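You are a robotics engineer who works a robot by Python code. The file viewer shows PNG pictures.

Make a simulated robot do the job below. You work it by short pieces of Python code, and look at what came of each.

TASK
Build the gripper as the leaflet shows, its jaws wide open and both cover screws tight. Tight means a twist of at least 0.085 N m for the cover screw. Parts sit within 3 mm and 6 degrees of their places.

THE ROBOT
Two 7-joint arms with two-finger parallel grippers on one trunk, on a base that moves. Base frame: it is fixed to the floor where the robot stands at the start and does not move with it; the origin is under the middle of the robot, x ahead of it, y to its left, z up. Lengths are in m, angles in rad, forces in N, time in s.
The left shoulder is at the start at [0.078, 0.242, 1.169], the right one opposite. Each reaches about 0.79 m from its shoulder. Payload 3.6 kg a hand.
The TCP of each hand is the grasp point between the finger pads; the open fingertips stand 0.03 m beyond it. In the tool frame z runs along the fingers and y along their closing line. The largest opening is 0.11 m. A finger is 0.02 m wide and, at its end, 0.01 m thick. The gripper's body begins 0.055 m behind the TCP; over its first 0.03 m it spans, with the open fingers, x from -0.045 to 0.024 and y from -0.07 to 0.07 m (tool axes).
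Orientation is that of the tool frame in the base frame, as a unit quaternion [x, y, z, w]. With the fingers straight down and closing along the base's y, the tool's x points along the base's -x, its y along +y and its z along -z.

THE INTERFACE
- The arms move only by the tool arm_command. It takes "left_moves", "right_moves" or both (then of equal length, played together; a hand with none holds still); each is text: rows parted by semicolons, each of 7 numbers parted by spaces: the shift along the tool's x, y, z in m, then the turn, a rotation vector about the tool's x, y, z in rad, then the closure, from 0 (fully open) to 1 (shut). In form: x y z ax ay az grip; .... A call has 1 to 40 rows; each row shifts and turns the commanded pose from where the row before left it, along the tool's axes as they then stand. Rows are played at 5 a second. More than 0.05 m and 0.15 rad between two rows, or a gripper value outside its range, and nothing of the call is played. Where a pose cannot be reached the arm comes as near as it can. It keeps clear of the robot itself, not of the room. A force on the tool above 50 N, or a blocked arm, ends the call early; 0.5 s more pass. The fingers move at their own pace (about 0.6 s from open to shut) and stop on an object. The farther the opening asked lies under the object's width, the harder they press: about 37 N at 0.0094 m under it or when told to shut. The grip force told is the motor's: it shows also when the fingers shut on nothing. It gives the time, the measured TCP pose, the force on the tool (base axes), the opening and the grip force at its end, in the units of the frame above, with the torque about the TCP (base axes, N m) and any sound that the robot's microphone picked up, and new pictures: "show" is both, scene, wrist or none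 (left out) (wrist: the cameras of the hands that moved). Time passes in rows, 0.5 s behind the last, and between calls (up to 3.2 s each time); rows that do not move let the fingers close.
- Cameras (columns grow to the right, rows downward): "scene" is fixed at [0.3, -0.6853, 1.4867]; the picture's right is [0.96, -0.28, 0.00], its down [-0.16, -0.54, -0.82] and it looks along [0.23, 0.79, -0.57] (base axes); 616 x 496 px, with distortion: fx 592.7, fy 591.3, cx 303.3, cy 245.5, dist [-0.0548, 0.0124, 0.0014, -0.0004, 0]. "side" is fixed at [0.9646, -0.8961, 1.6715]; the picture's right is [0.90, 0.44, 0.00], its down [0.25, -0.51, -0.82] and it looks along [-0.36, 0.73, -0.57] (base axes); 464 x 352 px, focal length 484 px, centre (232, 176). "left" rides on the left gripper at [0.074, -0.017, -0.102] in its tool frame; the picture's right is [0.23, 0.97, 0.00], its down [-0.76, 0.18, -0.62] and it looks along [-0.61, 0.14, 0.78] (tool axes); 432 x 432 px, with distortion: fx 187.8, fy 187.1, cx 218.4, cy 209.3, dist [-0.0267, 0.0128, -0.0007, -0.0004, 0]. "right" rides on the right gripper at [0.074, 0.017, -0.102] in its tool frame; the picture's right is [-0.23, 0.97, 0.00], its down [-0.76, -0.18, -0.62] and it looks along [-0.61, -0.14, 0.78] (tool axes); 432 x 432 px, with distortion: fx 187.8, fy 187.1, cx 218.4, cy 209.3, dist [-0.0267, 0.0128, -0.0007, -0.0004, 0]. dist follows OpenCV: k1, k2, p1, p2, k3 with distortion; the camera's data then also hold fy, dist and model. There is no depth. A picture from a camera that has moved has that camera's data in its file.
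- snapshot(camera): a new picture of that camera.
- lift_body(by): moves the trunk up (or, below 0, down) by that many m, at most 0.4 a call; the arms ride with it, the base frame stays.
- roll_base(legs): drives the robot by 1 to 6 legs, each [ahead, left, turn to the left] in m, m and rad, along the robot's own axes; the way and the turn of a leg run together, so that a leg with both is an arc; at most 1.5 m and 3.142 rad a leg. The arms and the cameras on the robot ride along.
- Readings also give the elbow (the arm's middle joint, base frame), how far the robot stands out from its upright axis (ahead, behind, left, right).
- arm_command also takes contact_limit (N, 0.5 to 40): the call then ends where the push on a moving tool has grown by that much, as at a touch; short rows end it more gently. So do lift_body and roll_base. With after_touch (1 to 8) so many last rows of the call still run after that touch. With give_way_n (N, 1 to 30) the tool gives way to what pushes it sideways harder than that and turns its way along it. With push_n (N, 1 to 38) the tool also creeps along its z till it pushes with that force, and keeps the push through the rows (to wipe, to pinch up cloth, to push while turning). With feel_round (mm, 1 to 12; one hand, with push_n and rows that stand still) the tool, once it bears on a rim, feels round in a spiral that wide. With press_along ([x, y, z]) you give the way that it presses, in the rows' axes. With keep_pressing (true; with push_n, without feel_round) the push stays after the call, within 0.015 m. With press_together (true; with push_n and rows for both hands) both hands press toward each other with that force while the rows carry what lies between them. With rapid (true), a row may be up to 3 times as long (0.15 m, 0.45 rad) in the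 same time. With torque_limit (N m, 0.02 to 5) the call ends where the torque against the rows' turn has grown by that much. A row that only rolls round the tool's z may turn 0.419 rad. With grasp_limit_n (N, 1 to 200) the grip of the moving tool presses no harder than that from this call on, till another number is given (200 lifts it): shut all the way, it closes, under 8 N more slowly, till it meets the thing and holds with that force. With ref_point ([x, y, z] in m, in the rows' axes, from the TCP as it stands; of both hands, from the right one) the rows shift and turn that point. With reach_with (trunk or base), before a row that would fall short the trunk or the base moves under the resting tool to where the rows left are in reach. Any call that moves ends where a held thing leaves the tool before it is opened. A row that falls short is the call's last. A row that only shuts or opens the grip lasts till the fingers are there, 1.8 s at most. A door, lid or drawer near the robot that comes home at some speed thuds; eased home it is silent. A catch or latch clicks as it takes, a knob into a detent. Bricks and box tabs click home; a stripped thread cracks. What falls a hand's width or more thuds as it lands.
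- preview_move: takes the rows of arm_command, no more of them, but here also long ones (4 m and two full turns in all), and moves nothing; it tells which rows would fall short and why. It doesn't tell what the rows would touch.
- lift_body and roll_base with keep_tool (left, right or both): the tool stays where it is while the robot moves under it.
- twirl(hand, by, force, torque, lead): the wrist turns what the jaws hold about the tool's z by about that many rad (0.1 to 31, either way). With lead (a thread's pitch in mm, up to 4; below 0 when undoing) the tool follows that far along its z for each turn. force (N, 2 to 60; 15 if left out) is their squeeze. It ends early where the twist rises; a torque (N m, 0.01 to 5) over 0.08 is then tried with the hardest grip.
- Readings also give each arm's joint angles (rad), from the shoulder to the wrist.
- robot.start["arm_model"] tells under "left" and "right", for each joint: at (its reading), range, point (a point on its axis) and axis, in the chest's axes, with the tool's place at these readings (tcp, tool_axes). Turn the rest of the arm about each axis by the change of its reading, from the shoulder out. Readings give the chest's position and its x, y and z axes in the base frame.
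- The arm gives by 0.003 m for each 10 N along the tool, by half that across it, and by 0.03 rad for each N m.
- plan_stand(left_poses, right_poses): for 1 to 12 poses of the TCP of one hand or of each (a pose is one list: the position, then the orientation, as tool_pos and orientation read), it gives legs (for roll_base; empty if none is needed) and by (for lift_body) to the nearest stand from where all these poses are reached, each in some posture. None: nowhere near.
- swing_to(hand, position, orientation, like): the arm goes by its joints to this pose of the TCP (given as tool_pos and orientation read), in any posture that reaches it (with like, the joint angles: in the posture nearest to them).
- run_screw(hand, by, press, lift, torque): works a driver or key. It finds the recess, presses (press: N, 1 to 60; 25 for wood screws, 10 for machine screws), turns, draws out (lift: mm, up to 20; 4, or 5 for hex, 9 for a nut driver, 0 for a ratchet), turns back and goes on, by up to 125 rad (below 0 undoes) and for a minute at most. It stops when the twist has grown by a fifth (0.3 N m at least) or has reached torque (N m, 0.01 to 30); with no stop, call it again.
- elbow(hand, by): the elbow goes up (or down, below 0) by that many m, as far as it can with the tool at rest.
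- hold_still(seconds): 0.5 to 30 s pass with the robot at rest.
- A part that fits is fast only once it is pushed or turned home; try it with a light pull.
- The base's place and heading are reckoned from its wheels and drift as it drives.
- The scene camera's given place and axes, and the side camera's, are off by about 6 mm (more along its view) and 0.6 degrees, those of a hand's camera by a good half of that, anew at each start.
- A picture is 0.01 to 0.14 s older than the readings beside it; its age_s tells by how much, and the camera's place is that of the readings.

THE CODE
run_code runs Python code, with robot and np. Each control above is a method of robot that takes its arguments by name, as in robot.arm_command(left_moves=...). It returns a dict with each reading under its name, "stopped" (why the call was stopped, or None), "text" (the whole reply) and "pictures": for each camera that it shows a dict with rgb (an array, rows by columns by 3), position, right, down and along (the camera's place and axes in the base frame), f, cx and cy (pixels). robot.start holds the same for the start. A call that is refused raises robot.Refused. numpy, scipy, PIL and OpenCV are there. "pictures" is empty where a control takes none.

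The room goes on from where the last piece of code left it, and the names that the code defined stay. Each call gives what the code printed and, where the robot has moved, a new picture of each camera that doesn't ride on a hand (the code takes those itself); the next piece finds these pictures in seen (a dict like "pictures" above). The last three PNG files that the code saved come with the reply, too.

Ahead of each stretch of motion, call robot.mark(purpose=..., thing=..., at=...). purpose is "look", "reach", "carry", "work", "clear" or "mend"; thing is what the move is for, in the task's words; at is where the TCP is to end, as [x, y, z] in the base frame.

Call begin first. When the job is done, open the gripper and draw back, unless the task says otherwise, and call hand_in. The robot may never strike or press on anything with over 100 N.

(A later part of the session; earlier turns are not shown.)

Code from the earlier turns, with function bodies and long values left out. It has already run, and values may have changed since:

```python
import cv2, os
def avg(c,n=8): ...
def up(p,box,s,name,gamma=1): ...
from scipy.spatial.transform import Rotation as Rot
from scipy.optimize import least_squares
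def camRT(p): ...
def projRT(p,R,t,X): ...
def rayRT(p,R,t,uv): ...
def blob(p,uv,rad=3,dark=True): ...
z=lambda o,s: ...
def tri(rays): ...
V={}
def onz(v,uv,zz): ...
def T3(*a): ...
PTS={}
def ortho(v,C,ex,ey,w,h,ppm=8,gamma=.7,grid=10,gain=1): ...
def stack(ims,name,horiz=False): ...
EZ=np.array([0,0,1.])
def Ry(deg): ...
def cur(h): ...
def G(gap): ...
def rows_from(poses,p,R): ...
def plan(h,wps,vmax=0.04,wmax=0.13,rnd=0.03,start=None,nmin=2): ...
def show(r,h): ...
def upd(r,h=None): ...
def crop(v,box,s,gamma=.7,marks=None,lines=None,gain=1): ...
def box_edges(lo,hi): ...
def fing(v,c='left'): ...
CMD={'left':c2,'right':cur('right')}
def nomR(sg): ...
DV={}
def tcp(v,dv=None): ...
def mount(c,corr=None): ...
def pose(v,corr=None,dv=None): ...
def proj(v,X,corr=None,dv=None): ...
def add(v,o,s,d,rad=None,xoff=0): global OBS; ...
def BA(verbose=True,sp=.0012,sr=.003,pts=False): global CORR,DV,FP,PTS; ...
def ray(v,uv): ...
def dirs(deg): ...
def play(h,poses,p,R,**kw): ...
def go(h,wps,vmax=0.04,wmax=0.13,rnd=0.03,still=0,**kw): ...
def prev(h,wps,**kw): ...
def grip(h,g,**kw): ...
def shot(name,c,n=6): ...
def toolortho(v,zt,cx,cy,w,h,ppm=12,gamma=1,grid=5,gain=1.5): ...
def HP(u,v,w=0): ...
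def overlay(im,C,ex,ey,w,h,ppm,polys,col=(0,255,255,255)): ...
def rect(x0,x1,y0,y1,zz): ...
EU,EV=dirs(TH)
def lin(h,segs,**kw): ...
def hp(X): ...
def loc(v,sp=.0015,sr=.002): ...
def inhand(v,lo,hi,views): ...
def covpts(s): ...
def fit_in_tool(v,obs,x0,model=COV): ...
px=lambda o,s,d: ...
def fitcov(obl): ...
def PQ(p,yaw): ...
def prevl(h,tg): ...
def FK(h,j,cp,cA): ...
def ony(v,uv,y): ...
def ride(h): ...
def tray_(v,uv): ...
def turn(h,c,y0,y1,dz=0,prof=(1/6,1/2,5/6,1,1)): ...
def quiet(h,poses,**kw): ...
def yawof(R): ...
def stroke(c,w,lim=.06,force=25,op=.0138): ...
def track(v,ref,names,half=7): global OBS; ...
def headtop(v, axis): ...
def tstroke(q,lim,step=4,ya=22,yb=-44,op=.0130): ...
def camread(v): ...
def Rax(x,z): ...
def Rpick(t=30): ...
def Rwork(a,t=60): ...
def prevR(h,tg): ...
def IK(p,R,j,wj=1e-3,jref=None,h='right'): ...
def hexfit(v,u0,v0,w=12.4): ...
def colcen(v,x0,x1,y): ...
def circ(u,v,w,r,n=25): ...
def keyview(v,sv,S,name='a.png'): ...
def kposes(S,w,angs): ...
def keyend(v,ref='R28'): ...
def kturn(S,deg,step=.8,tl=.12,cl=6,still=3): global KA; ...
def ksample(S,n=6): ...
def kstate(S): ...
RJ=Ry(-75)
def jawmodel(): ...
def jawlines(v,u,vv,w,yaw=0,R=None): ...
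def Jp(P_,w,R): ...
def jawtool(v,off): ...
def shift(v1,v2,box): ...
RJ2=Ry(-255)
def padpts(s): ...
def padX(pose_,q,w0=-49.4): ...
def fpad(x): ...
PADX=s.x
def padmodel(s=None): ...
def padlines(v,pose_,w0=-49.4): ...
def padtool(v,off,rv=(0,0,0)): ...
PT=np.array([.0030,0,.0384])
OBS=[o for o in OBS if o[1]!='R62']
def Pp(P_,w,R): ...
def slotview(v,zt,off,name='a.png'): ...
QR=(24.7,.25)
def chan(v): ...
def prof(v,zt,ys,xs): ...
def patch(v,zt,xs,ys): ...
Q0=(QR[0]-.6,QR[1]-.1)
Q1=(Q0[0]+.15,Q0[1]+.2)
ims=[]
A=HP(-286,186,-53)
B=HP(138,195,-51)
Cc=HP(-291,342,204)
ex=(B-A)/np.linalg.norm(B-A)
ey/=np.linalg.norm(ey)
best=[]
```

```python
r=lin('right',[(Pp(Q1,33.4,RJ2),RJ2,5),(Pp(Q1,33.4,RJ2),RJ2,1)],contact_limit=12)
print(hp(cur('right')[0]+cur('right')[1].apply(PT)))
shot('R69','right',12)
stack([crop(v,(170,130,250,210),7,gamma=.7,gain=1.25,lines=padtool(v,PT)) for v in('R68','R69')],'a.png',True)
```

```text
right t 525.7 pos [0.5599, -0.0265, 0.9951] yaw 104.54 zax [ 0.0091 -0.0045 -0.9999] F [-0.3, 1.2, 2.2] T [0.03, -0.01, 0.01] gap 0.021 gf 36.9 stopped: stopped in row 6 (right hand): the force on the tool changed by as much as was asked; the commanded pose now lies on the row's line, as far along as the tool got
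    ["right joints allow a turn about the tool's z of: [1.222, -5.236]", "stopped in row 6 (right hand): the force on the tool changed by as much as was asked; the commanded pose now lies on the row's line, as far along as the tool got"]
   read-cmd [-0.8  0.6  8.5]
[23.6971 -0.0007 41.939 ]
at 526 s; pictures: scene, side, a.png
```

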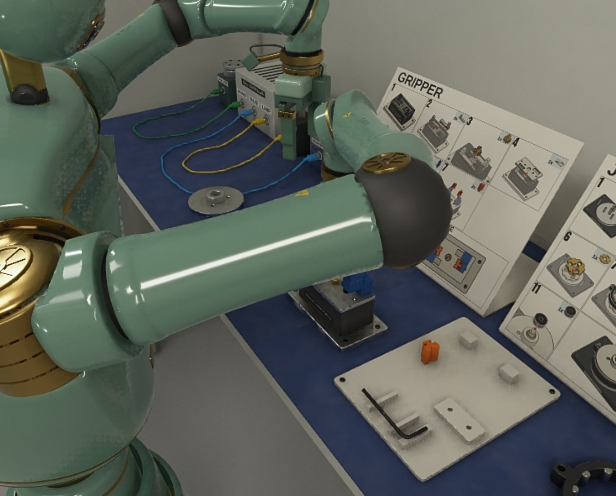

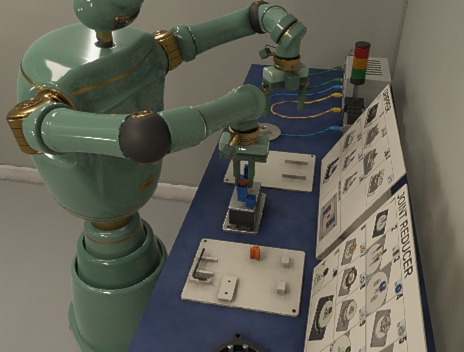

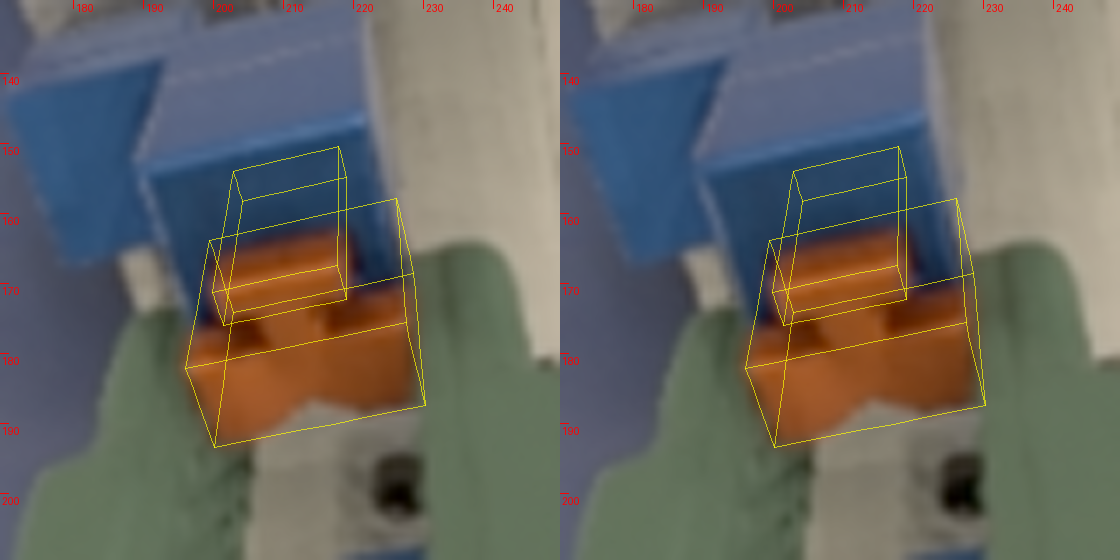

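```python
CMD['right']=(Pp((24.1,.2),41.3,RJ2),RJ2)
p,R=CMD['right']; robot.mark(purpose='clear',thing='pad',at=(p+EZ*.04).tolist())
r=grip('right',G(.034))
RP2=Ry(-255+PADX[10]); PG2=padX(PADX[8:11],(-2.7,0,38.6))
wps=[(p+EZ*.045,RJ2,G(.034)),(HP(85,18,120),Ry(-195),G(.034)),(HP(150,42,80),Ry(-125),G(.034)),(PG2+EZ*.05,RP2,G(.034)),(PG2+EZ*.038,RP2,G(.034))]
poses,p,R=plan('right',wps,.028,.146,.02,start=CMD['right'])
poses+=[(PG2+EZ*w,RP2,G(.034)) for w in(.033,.030,.0285,.028)]
print([hp(q+S.apply([0,0,.03])).round().tolist()+[round(yawof(S))] for q,S,_ in poses])
pv=robot.preview_move(right_moves=rows_from(poses,p,R))['text']; print(pv)
if 'every row' in pv:
    robot.mark(purpose='reach',thing='pad',at=PG2.tolist())
    r=play('right',poses,p,R); shot('R70','right',16); shot('sc53','scene',8); shot('sd53','side',8)
    crop('R70',(0,0,432,300),2.8,gamma=.8,gain=1.1,marks=[proj('R70',PTS[n])[0] for n in PTS if n[:2] in('P2','T2','Bn','Bf')]).save('a.png')
    crop('R70',(185,130,245,190),12,gamma=.8,gain=1.25).save('b.png')
```

```text
right t 526.3 pos [0.5609, -0.0269, 0.9946] yaw 104.54 zax [ 0.0079 -0.0061 -1.    ] F [0.5, 0.3, -0.2] T [0.04, -0.01, -0.01] gap 0.0338 gf 0.0 stopped: None
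    ["right joints allow a turn about the tool's z of: [1.222, -5.236]"]
   read-cmd [0.4 0.1 0.1]
[[21.0, 0.0, 57.0, 105], [21.0, 0.0, 78.0, 105], [25.0, 1.0, 93.0, 109], [33.0, 4.0, 94.0, 117], [42.0, 6.0, 93.0, 125], [51.0, 9.0, 92.0, 133], [60.0, 11.0, 92.0, 142], [69.0, 14.0, 91.0, 150], [78.0, 16.0, 91.0, 158], [86.0, 19.0, 89.0, 167], [94.0, 21.0, 84.0, 175], [102.0, 24.0, 79.0, -177], [110.0, 27.0, 75.0, -168], [118.0, 30.0, 70.0, -160], [125.0, 33.0, 65.0, -152], [133.0, 36.0, 60.0, -143], [141.0, 39.0, 56.0, -135], [148.0, 41.0, 51.0, -127], [153.0, 43.0, 44.0, -118], [158.0, 45.0, 36.0, -110], [162.0, 47.0, 29.0, -102], [166.0, 48.0, 21.0, -93], [171.0, 50.0, 14.0, -85], [173.0, 51.0, 4.0, -80], [173.0, 51.0, -3.0, -80], [173.0, 51.0, -8.0, -80], [173.0, 51.0, -11.0, -80], [173.0, 51.0, -12.0, -80], [173.0, 51.0, -13.0, -80]]
every row is in reach
right t 532.4 pos [0.6484, -0.1618, 0.9334] yaw -80.51 zax [ 0.0074 -0.0036 -1.    ] F [0.8, -0.7, 0.1] T [0.0, 0.01, 0.02] gap 0.0338 gf 0.0 stopped: None
    ["right joints allow a turn about the tool's z of: [4.538, -1.745]"]
   read-cmd [-0.5 -1.1  1.4]
at 532 s; pictures: scene, side, a.png, b.png
```

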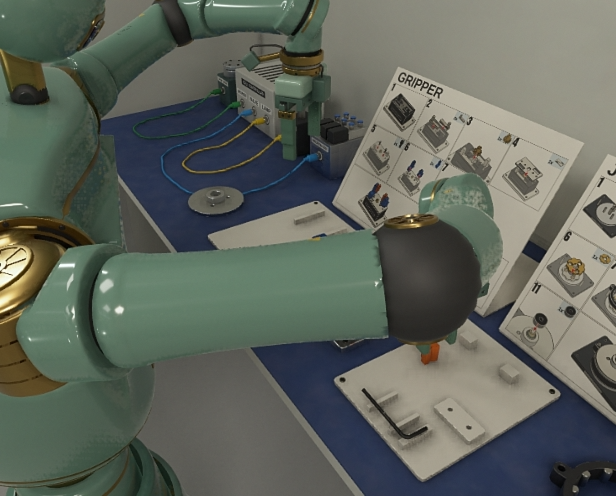

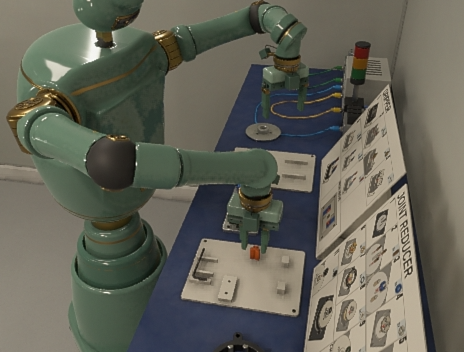

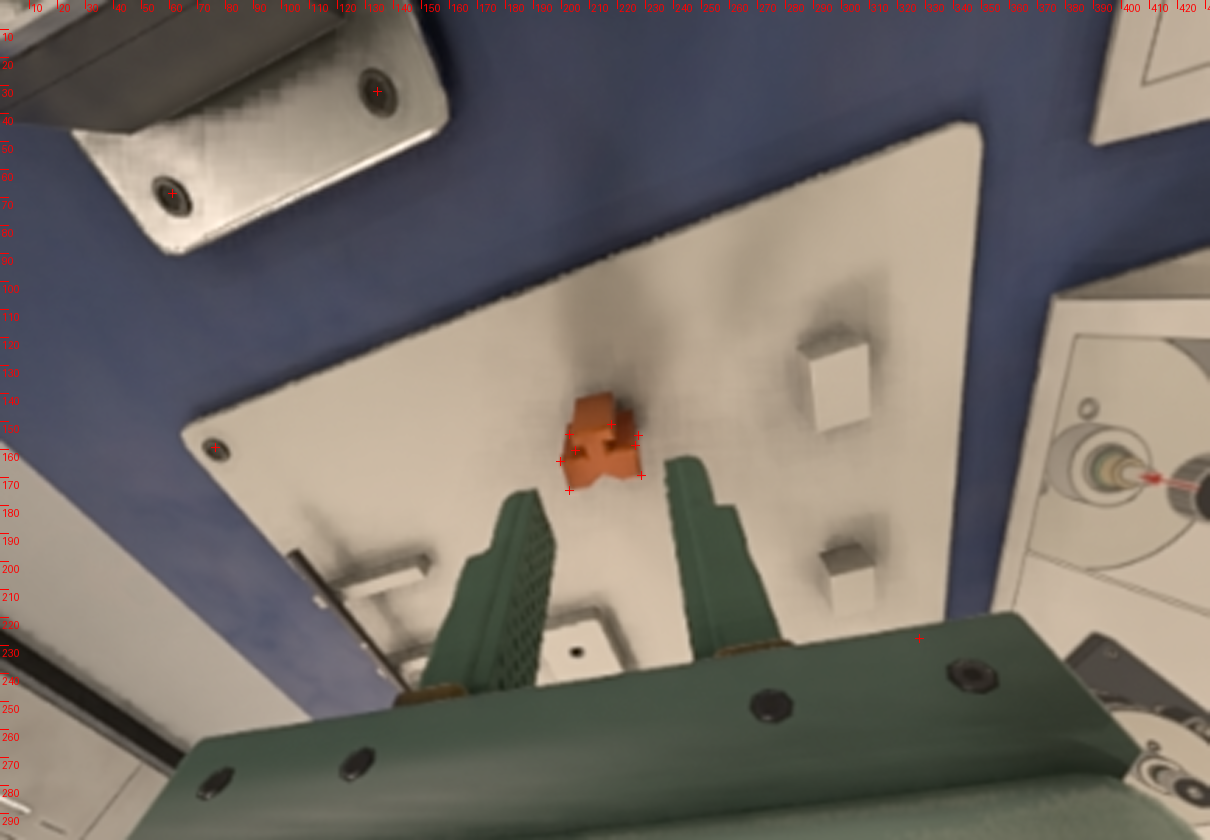

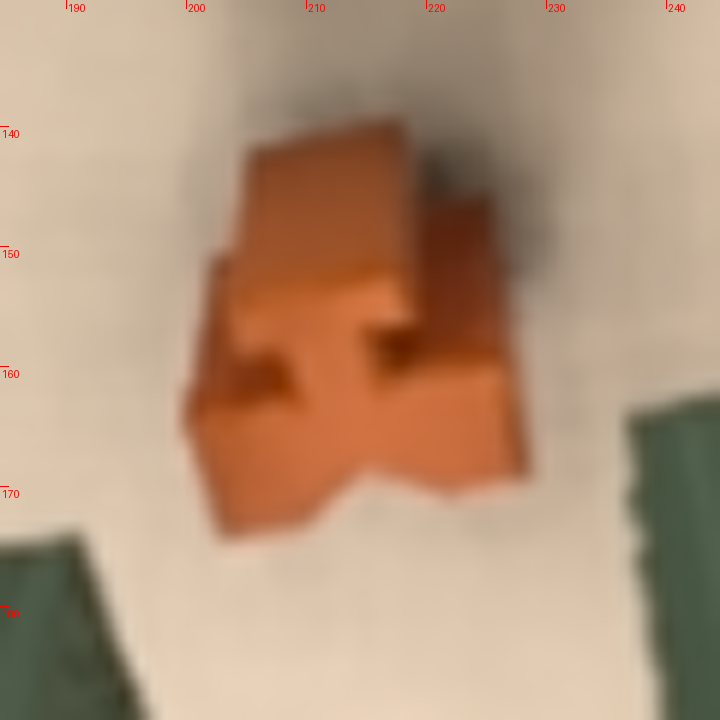

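```python
add('R70',(0,0),2.8,{'Bnr':(172,196),'Bfr':(378,92)},rad=8); add('R70',(0,0),2.8,{'T2a':(215,450)},rad=5)
add('R70',(185,130),12,{'P2f':(218,545),'P2e':(181,414),'P2a':(535,478),'P2b':(514,350),'P2d':(226,293),'P2c':(409,263)})
loc('R70',.0015,.005); camread('R70')
p,R=CMD['right']; k=DV['R70']; CMD['right']=(p+k[:3],Rot.from_rotvec((k[3:]+[-.0040,-.0075,-.0072])/2)*R)
print((k[3:]*1000).round(1))
r=lin('right',[(PG2+EZ*.021,RP2,1),(PG2+EZ*.007,RP2,3),(PG2+EZ*.002,RP2,2),(PG2,RP2,2)],contact_limit=5)
shot('R71','right',12)
r=grip('right',1.0)
shot('R72','right',20)
track('R71','R70',['T2a','Bnr','Bfr']); loc('R71',.001,.002)
p,R=tcp('R71'); print('pad origin in tool',R.inv().apply(padX(PADX[8:11],(0,0,0))-p)*1000)
stack([crop(v,(185,135,245,200),10,gamma=.8,gain=1.25,lines=padtool(v,PT)) for v in('R63','R72')],'a.png',True)
def shift2(v1,v2,box):
    x0,y0,x1,y1=box; f=lambda v:((V[v]['f32'][...,0]-V[v]['f32'][...,1])/(V[v]['f32'][...,0]+V[v]['f32'][...,1]+5)).astype(np.float32)
    A=f(v1)[y0:y1,x0:x1]; B=f(v2)
    def g(x):
        I=cv2.getRectSubPix(B,(x1-x0,y1-y0),((x0+x1-1)/2+float(x[0]),(y0+y1-1)/2+float(x[1]))); return ((I-I.mean())/I.std()-(A-A.mean())/A.std()).ravel()
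    return least_squares(g,[0,0],jac=lambda x:np.c_[(g(x+[.3,0])-g(x-[.3,0]))/.6,(g(x+[0,.3])-g(x-[0,.3]))/.6]).x
print(shift2('R63','R72',(195,145,232,165)),shift2('R63','R72',(195,180,232,198)))
```

```text
R70 dv [-0.49 -0.06 -0.2   2.12 -3.25 -4.36] res [[0.1, -0.3], [-0.1, 0.1], [0.0, -0.1], [0.7, 0.0], [0.4, 0.6], [0.1, -0.0], [-0.6, -0.1], [-0.1, 0.8], [-0.2, -0.2]] tcp(h) [173.08  50.51  17.  ]
R70 read [-0.5 -1.1  1.4] [-3.6 -7.4 -7.2] cam [ 0.2 -1.5  0.5] [-5.2 -4.9 -6. ]
[ 2.1 -3.3 -4.4]
right t 534.4 pos [0.6482, -0.1618, 0.9054] yaw -79.86 zax [ 0.0061 -0.0051 -1.    ] F [-0.7, 0.5, 0.3] T [0.01, -0.03, 0.0] gap 0.0338 gf 0.0 stopped: None
    ["right joints allow a turn about the tool's z of: [4.538, -1.745]"]
   read-cmd [-0.7 -1.1  1.4]
right t 535.0 pos [0.6478, -0.1614, 0.9058] yaw -79.86 zax [ 0.0061 -0.0051 -1.    ] F [-0.5, -0.4, 0.8] T [0.02, 0.03, 0.01] gap 0.0207 gf 37.0 stopped: None
    ["right joints allow a turn about the tool's z of: [4.538, -1.745]"]
   read-cmd [-1.1 -0.7  1.8]
R71 dv [ 0.17 -1.04  0.47  0.59  0.31 -0.93] res [[0.9, 0.0], [-1.7, -1.2], [0.1, 0.5]] tcp(h) [174.2   50.89 -10.33]
pad origin in tool [ 3.7318  0.0174 39.0684]
[ 0.3583 -0.9354] [-0.0758 -0.5131]
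at 535 s; pictures: scene, side, a.png
```

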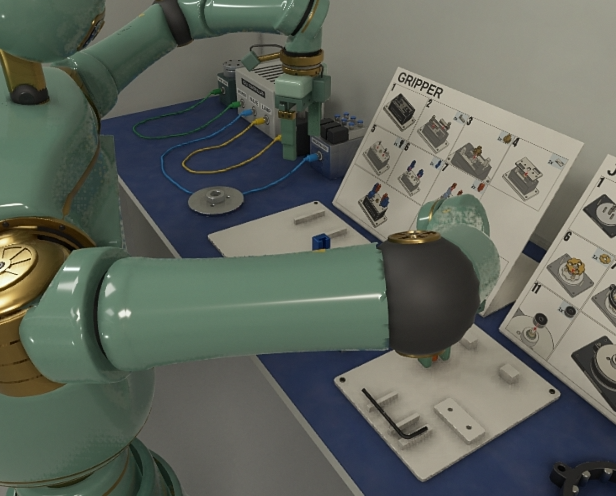

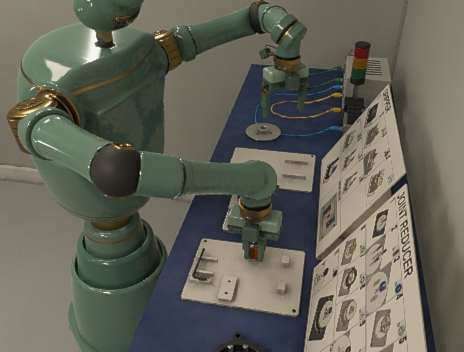

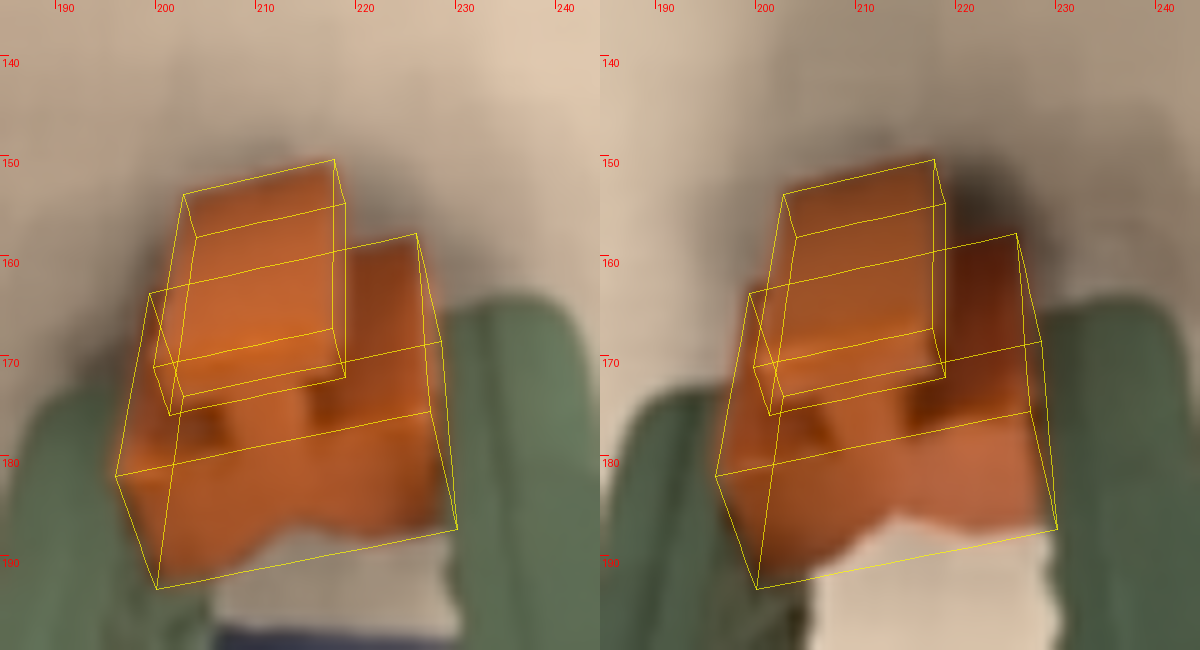

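```python
PT1=PT.copy(); PT=np.array([.0033,0,.0388]); OBS=[o for o in OBS if o[1] not in('R71','R65')]
QL=(-24.0,.8)
robot.mark(purpose='carry',thing='pad',at=Pp(QL,42,RJ).tolist())
p,R=CMD['right']; CMD['right']=(p+np.array([0,-.0005,.0003]),Rot.from_rotvec([-.0025,-.003,0])*R); p=CMD['right'][0]
wps=[(p+EZ*.04,RP2,1.),(Pp((100,34),88,RJ),Ry(-76),1.),(Pp((-14,4),89,RJ),RJ,1.),(Pp(QL,77,RJ),RJ,1.)]
poses,p,R=plan('right',wps,.028,.12,.025,start=CMD['right'])
poses=[(p+EZ*.003,R,1.)]+poses+[(Pp(QL,w,RJ),RJ,1.) for w in(72.5,70.2,68.7,67.9,67.5,67.5)]
print([hp(q+S.apply(PT)).round().tolist() for q,S,_ in poses])
pv=robot.preview_move(right_moves=rows_from(poses,p,R))['text']; print(pv)
if 'every row' in pv:
    r=play('right',poses,p,R); shot('R73','right',30); shot('sc54','scene',8); shot('sd54','side',8)
    crop('R73',(60,0,360,250),3.8,gamma=.8,gain=1.1,marks=[proj('R73',PTS[n])[0] for n in('Bnl','Bfl','Bfr','Bnr','D1','D5','Hub','T1a','T2a')]).save('b.png')
    slotview('R73',.0418,PT)
```

```text
[[170.0, 51.0, -46.0], [170.0, 51.0, -43.0], [170.0, 51.0, -23.0], [162.0, 49.0, 2.0], [147.0, 45.0, 23.0], [131.0, 42.0, 45.0], [116.0, 38.0, 66.0], [98.0, 33.0, 83.0], [74.0, 27.0, 88.0], [48.0, 20.0, 88.0], [23.0, 14.0, 89.0], [-3.0, 7.0, 89.0], [-20.0, 2.0, 82.0], [-24.0, 1.0, 77.0], [-24.0, 1.0, 73.0], [-24.0, 1.0, 70.0], [-24.0, 1.0, 69.0], [-24.0, 1.0, 68.0], [-24.0, 1.0, 68.0], [-24.0, 1.0, 68.0]]
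every row is in reach
right t 539.2 pos [0.5516, 0.0134, 1.0225] yaw -74.89 zax [-0.0036 -0.0048 -1.    ] F [-0.8, 0.3, -0.8] T [-0.01, -0.01, -0.02] gap 0.0207 gf 37.4 stopped: None
    ["right joints allow a turn about the tool's z of: [3.84, -2.094]"]
   read-cmd [ 1.3 -0.1  1.4]
at 539 s; pictures: scene, side, b.png, a.png
```

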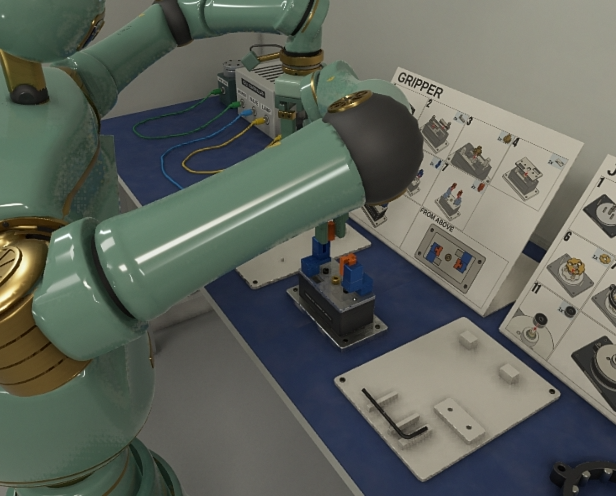

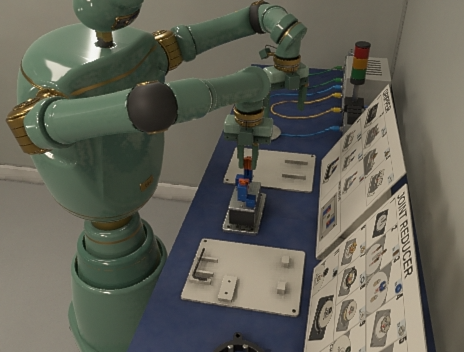

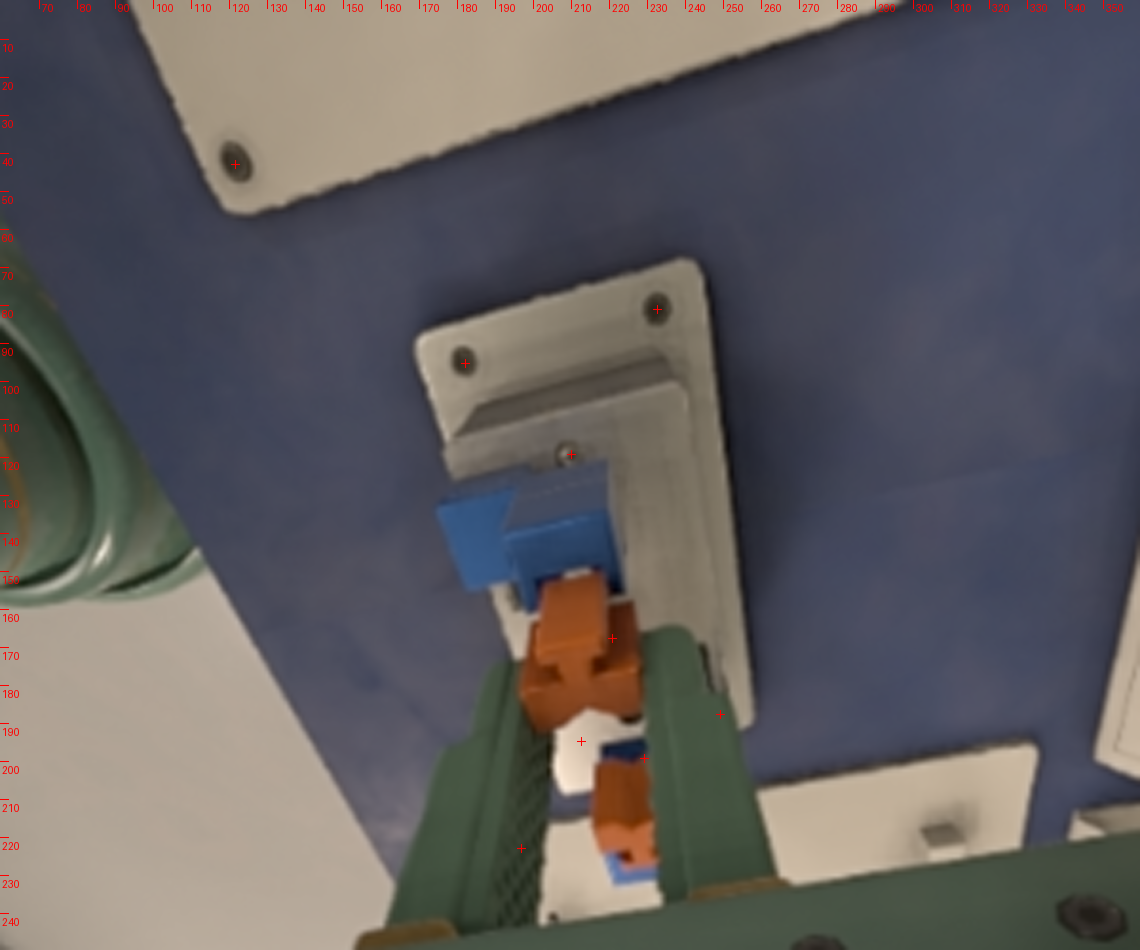

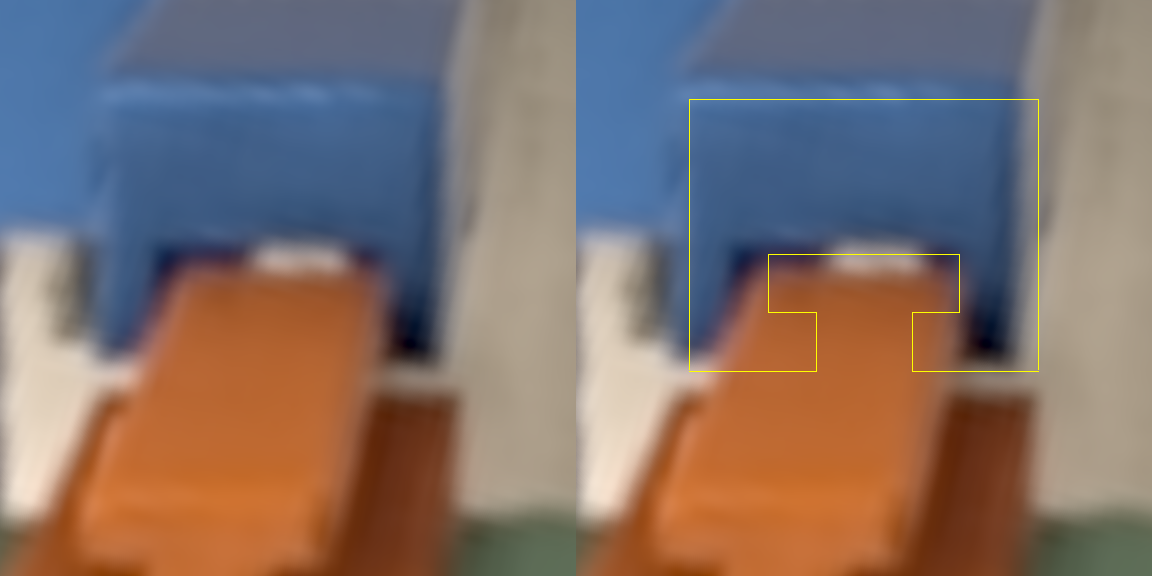

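```python
add('R73',(60,0),3.8,{'T1a':(236,161)},rad=6); add('R73',(60,0),3.8,{'Bnl':(463,360),'Bfl':(656,309)},rad=5); add('R73',(60,0),3.8,{'D1':(567,454)})
loc('R73',.001,.002); camread('R73'); p,R=tcp('R73'); f=hp(p+R.apply(PT)); print('pad',f.round(2),yawof(R))
for v,zt in(('R64',.0413),('R73',.0418)):
    xs=np.arange(17,23.1,.5); print(v)
    P_=prof(v,zt,np.linspace(1,2.5,4) if v=='R64' else np.linspace(-.5,1.5,4),xs); print('  G',P_[:,1].round(0),' R',P_[:,0].round(0))
    ys=np.arange(9,13.1,.5); print('  right',patch(v,zt,np.arange(14,17.1,.5),ys).mean(0).round(0),'left',patch(v,zt,np.arange(15,17.1,.5),-ys).mean(0).round(0))
```

```text
R73 dv [ 0.48 -0.07  0.34 -0.08  1.11  2.04] res [[-0.2, 0.1], [0.1, 0.1], [-0.2, -0.1], [0.8, -0.1]] tcp(h) [-20.51   1.25 106.64]
R73 read [ 1.3 -0.1  1.4] [-4.8  3.7  2. ] cam [ 1.6 -0.8  0.3] [-7.3  5.6  2.2]
pad [-23.82   1.2   67.84] -74.88306873529288
R64
  G [41. 42. 44. 51. 60. 64. 56. 39. 25. 21. 23. 26. 27.]  R [97. 94. 90. 88. 88. 81. 64. 41. 21. 15. 14. 15. 15.]
  right [20. 23. 28. 34. 40. 52. 72. 87. 91.] left [21. 25. 35. 45. 48. 47. 49. 56. 64.]
R73
  G [38. 37. 38. 46. 64. 83. 82. 64. 45. 34. 33. 35. 37.]  R [ 91.  87.  83.  84.  94. 103.  93.  67.  40.  25.  19.  20.  20.]
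  right [25. 43. 64. 80. 87. 88. 87. 87. 88.] left [39. 37. 36. 38. 43. 47. 50. 51. 53.]
at 539 s; pictures: none, as the robot has not moved
```

```python
p,R=CMD['right']; R=Rot.from_rotvec([-.002,.002,.002])*R
CMD['right']=(HP(-23.8,1.2,67.8)-R.apply(PT),R); QL=(-23.85,-.05)
r=lin('right',[(Pp(QL,65.8,RJ),RJ,4),(Pp(QL,61,RJ),RJ,6),(Pp(QL,45,RJ),RJ,6),(Pp(QL,39.5,RJ),RJ,6)],contact_limit=6)
print(hp(cur('right')[0]+cur('right')[1].apply(PT)))
shot('R74','right',30); shot('sc55','scene',8)
stack([crop('R74',(170,130,250,210),8,gamma=.7,gain=1.25,lines=padtool('R74',PT)),crop('sc55',(295,215,380,300),7,gamma=.75,gain=1.2)],'a.png',True)
```

```text
right t 541.7 pos [0.5488, 0.0125, 1.0198] yaw -74.89 zax [-0.0032  0.0024 -1.    ] F [0.3, -0.3, 0.1] T [-0.01, -0.01, 0.01] gap 0.0207 gf 36.3 stopped: stopped in row 10 (right hand): the force on the tool changed by as much as was asked; the commanded pose now lies on the row's line, as far along as the tool got
    ["right joints allow a turn about the tool's z of: [4.363, -2.094]", "stopped in row 10 (right hand): the force on the tool changed by as much as was asked; the commanded pose now lies on the row's line, as far along as the tool got"]
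   read-cmd [-0.7 -0.6 26.7]
[-23.5288  -0.9992  66.2278]
at 542 s; pictures: scene, side, a.png
```

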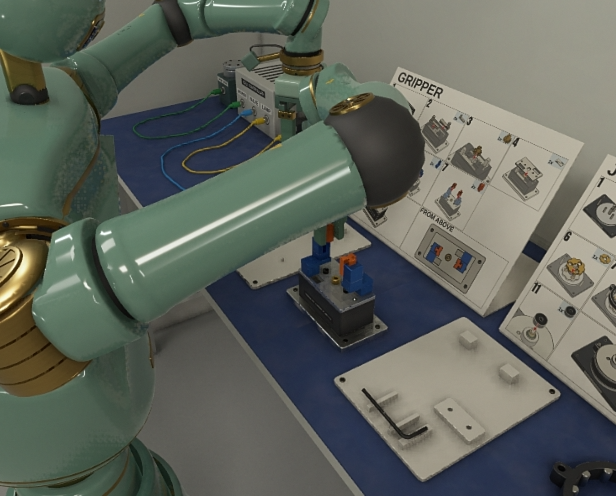

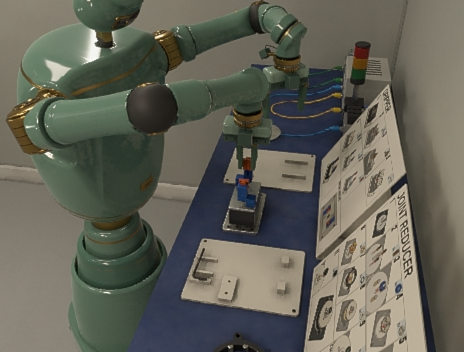

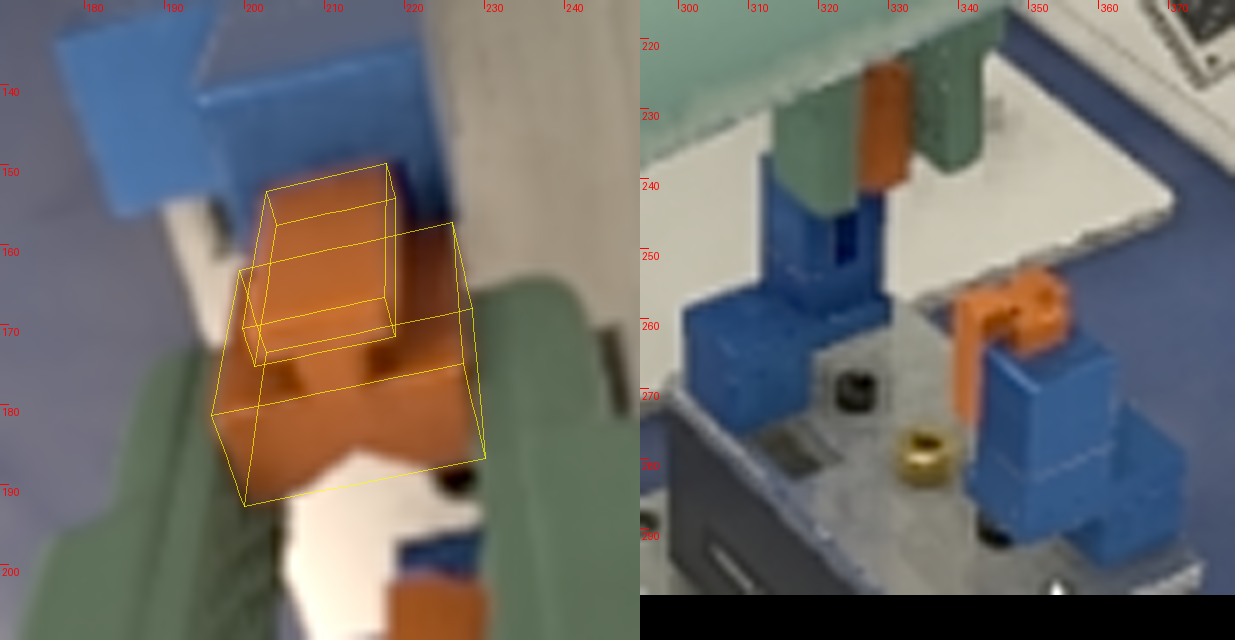

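```python
V['R74']['cmd']=(Pp(QL,64.4,RJ),RJ); slotview('R74',.0390,PT)
for v,zt in(('R65',.0386),('R66',.032),('R74',.039)):
    xs=np.arange(17,23.1,.5); print(v)
    for ys in(np.linspace(1,3.5,6),np.linspace(-5,-2.5,6)): P_=prof(v,zt,ys,xs); print('  G',P_[:,1].round(0),' R',P_[:,0].round(0))
    xs=np.arange(9.5,15.6,.5); P_=prof(v,zt,np.linspace(7.5,9.5,5),xs); print('  face G',P_[:,1].round(0),' R',P_[:,0].round(0),'B',P_[:,2].round(0))
    ys=np.arange(9,13.1,.5); print('  right',patch(v,zt,np.arange(14,17.1,.5),ys).mean(0).round(0),'pad right',patch(v,zt,np.arange(10.5,11.6,.5),ys).mean(0).round(0))
for nm,xs,ys in(('back',np.arange(26,34,.4),np.arange(-7,7,.5)),('right',np.arange(16,27,.5),np.arange(8,14,.3))):
    A=patch('R73',.0423,xs,ys); A=(A-A.mean())/A.std(); best=[]
    for d in np.arange(-2.5,2.51,.05):
        B=patch('R74',.039,xs+(d if nm=='back' else 0),ys+(1.5 if nm=='back' else d)); best.append((np.mean(((B-B.mean())/B.std()-A)**2),d))
    print(nm,np.round(min(best),3))
```

```text
R65
  G [40. 39. 38. 36. 34. 28. 20. 17. 20. 23. 26. 28. 29.]  R [96. 93. 90. 85. 76. 61. 41. 26. 19. 16. 16. 16. 17.]
  G [40. 39. 38. 37. 35. 29. 22. 18. 18. 20. 22. 24. 26.]  R [96. 93. 89. 84. 76. 61. 43. 28. 18. 14. 13. 14. 15.]
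  face G [25. 25. 24. 23. 22. 20. 17. 14. 13. 13. 14. 16. 17.]  R [68. 67. 65. 61. 56. 48. 36. 24. 16. 10.  9.  9. 10.] B [ 7.  7.  8.  9. 11. 14. 16. 19. 22. 26. 29. 31. 34.]
  right [22. 28. 33. 36. 45. 66. 84. 90. 89.] pad right [32. 32. 37. 50. 67. 84. 89. 91. 91.]
R66
  G [35. 33. 32. 30. 29. 26. 21. 17. 16. 19. 22. 24. 25.]  R [86. 82. 79. 75. 69. 59. 45. 30. 20. 15. 13. 13. 14.]
  G [35. 34. 32. 31. 30. 28. 22. 17. 17. 18. 20. 21. 22.]  R [88. 84. 81. 77. 72. 63. 48. 32. 21. 15. 13. 12. 12.]
  face G [26. 25. 23. 23. 23. 23. 22. 17. 14. 13. 15. 17. 19.]  R [70. 68. 66. 63. 60. 55. 46. 33. 20. 14. 10. 10. 11.] B [ 7.  7.  6.  7. 10. 15. 19. 20. 22. 26. 30. 33. 36.]
  right [26. 32. 35. 41. 58. 75. 84. 87. 87.] pad right [32. 35. 37. 47. 60. 75. 87. 89. 89.]
R74
  G [38. 36. 35. 33. 31. 31. 31. 32. 31. 30. 30. 33. 35.]  R [90. 87. 84. 79. 73. 64. 55. 43. 32. 23. 18. 18. 20.]
  G [41. 40. 38. 36. 35. 35. 36. 36. 35. 36. 38. 39. 39.]  R [97. 94. 91. 85. 79. 71. 60. 47. 35. 27. 24. 23. 23.]
  face G [11. 10.  9.  8.  8.  8.  8.  6.  5.  5.  6.  7.  8.]  R [37. 35. 32. 30. 28. 25. 21. 15. 10.  6.  5.  5.  5.] B [ 4.  4.  4.  4.  4.  6.  8.  9.  9. 12. 14. 17. 19.]
  right [13. 11. 10. 14. 28. 48. 69. 84. 89.] pad right [14. 14. 19. 33. 55. 73. 78. 80. 81.]
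back [ 0.203 -0.25 ]
right [0.016 1.8  ]
at 542 s; pictures: a.png
```

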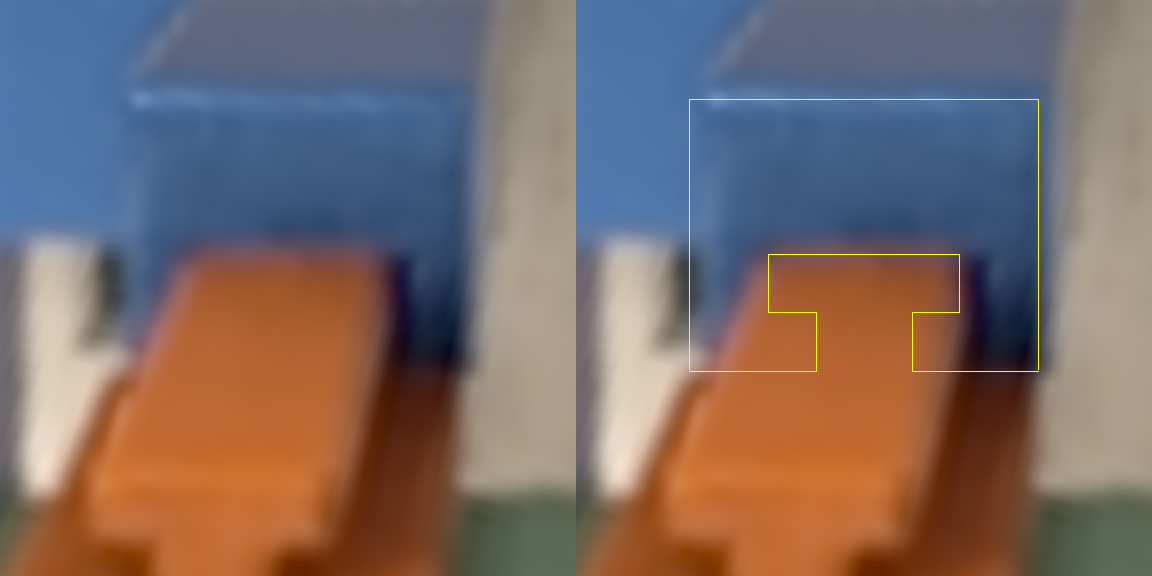

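```python
CMD['right']=(Pp(QL,64.3,RJ),RJ)
poses=[(Pp((QL[0]+d,QL[1]+e),64.3,RJ),RJ,1.) for d,e in((.1,.3),(.2,.55),(.3,.6),(.4,.6),(.5,.6),(.6,.6),(.6,.6),(.6,.6))]
r=play('right',poses,*CMD['right'],push_n=2.5)
print(hp(cur('right')[0]+cur('right')[1].apply(PT)))
shot('R75','right',20)
stack([crop(v,(170,130,250,210),7,gamma=.7,gain=1.25,lines=padtool(v,PT)) for v in('R74','R75')],'a.png',True)
```

```text
right t 543.8 pos [0.5491, 0.0125, 1.0195] yaw -74.89 zax [-0.0032  0.0024 -1.    ] F [-0.5, -0.7, 1.4] T [0.02, -0.01, -0.04] gap 0.0207 gf 36.7 stopped: None
    ["right joints allow a turn about the tool's z of: [4.363, -2.094]"]
   read-cmd [-1.1 -0.2  1.6]
[-23.4511  -0.7094  65.9278]
at 544 s; pictures: scene, side, a.png
```

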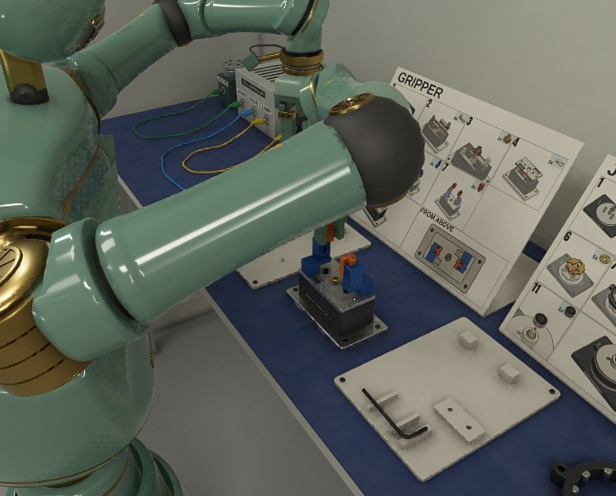

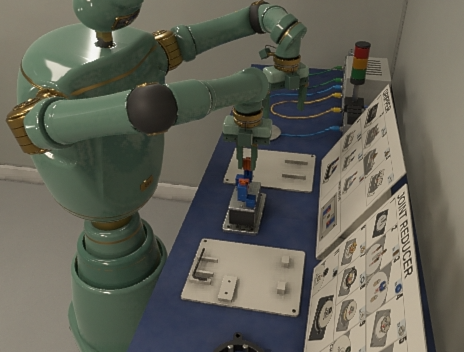

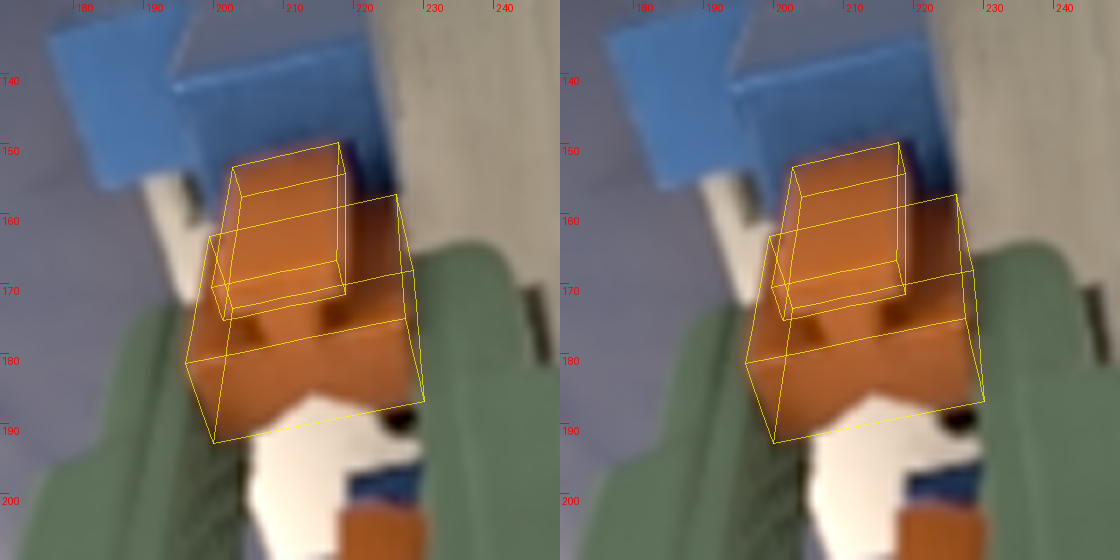

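```python
def cmp(v1,z1,v2,z2):
    for nm,xs,ys in(('back',np.arange(26,34,.4),np.arange(-7,7,.5)),('right',np.arange(16,27,.5),np.arange(8,14,.3)),('block',np.arange(18,24,.3),np.arange(-16,-12,.5))):
        A=patch(v1,z1,xs,ys); A=(A-A.mean())/A.std(); best=[]
        for d in np.arange(-1.5,1.51,.05):
            B=patch(v2,z2,xs+(d if nm!='right' else 0),ys+(0 if nm!='right' else d)); best.append((np.mean(((B-B.mean())/B.std()-A)**2),d))
        print(v1,v2,nm,np.round(min(best),3))
cmp('R74',.039,'R75',.039); cmp('R65',.0386,'R66',.032); cmp('R65',.0386,'R75',.039)
slotview('R75',.039,PT)
p,R=tcp('R75'); M=R.as_matrix()
stack([ortho(chan(v),tcp(v)[0]+tcp(v)[1].apply([.018,0,z]),tcp(v)[1].as_matrix()[:,1],tcp(v)[1].as_matrix()[:,0],30,30,14,gamma=.7,grid=2,gain=1.7) for v,z in(('R65',.0386),('R66',.032),('R75',.039))],'b.png',True)
```

```text
R74 R75 back [0.076 0.1  ]
R74 R75 right [ 0.005 -0.05 ]
R74 R75 block [0.118 0.3  ]
R65 R66 back [0.048 0.05 ]
R65 R66 right [ 0.018 -0.45 ]
R65 R66 block [0.092 0.75 ]
R65 R75 back [ 0.509 -1.5  ]
R65 R75 right [0.091 0.8  ]
R65 R75 block [0.228 0.8  ]
at 544 s; pictures: a.png, b.png
```

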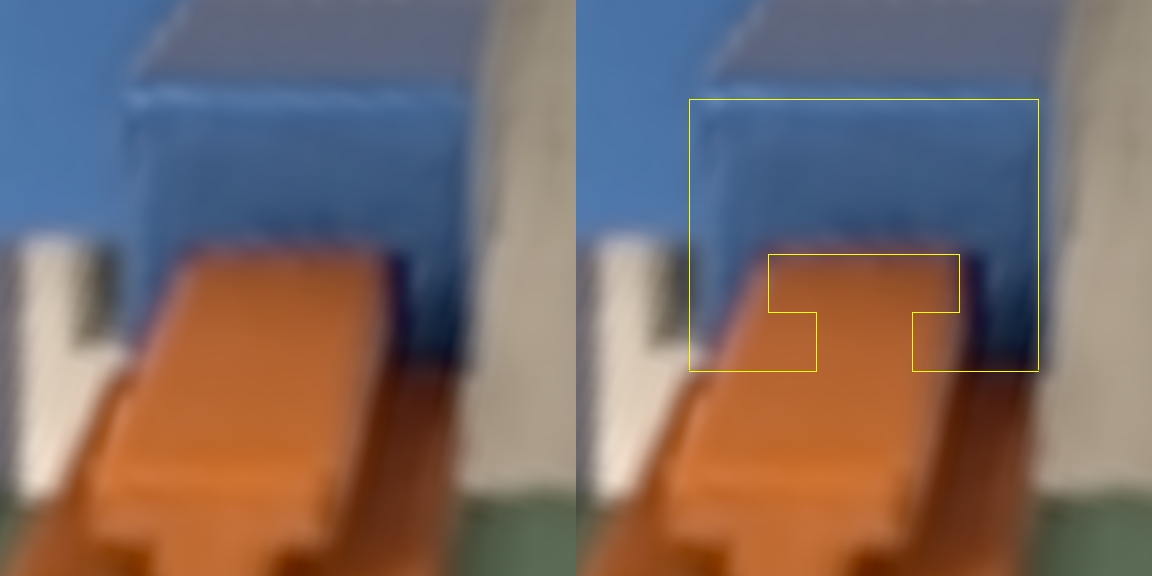

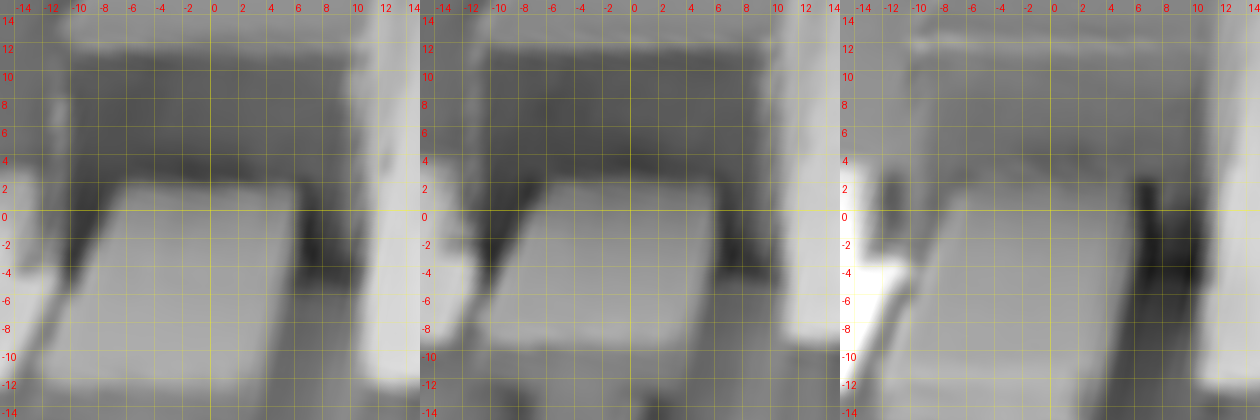

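```python
QL2=(QL[0]+.55,QL[1]+.85)
r=lin('right',[(Pp(QL2,65.3,RJ),RJ,3),(Pp(QL2,64.9,RJ),RJ,2)])
shot('R76','right',30); cmp('R75',.039,'R76',.0395)
xs=np.arange(17,23.1,.5)
for ys in(np.linspace(0,3,6),np.linspace(-5,-2.5,6)): P_=prof('R76',.0395,ys,xs); print('  G',P_[:,1].round(0),' R',P_[:,0].round(0))
ys=np.arange(9,13.1,.5); print('  right',patch('R76',.0395,np.arange(14,17.1,.5),ys).mean(0).round(0))
slotview('R76',.0395,PT)
```

```text
right t 545.0 pos [0.5494, 0.0121, 1.0194] yaw -74.89 zax [-0.0032  0.0024 -1.    ] F [0.5, -0.5, -0.2] T [0.0, 0.03, 0.01] gap 0.0207 gf 37.0 stopped: None
    ["right joints allow a turn about the tool's z of: [4.363, -2.094]"]
   read-cmd [-1.1 -0.7  0.9]
R75 R76 back [0.068 0.   ]
R75 R76 right [ 0.009 -0.8  ]
R75 R76 block [0.128 0.3  ]
  G [37. 36. 35. 33. 31. 29. 26. 26. 29. 32. 33. 34. 37.]  R [89. 86. 83. 78. 71. 62. 49. 37. 30. 24. 20. 20. 21.]
  G [39. 38. 37. 35. 34. 32. 28. 29. 35. 37. 37. 38. 39.]  R [93. 90. 86. 82. 75. 65. 51. 39. 34. 28. 23. 22. 22.]
  right [12. 14. 24. 42. 65. 82. 86. 86. 86.]
at 545 s; pictures: scene, side, a.png
```

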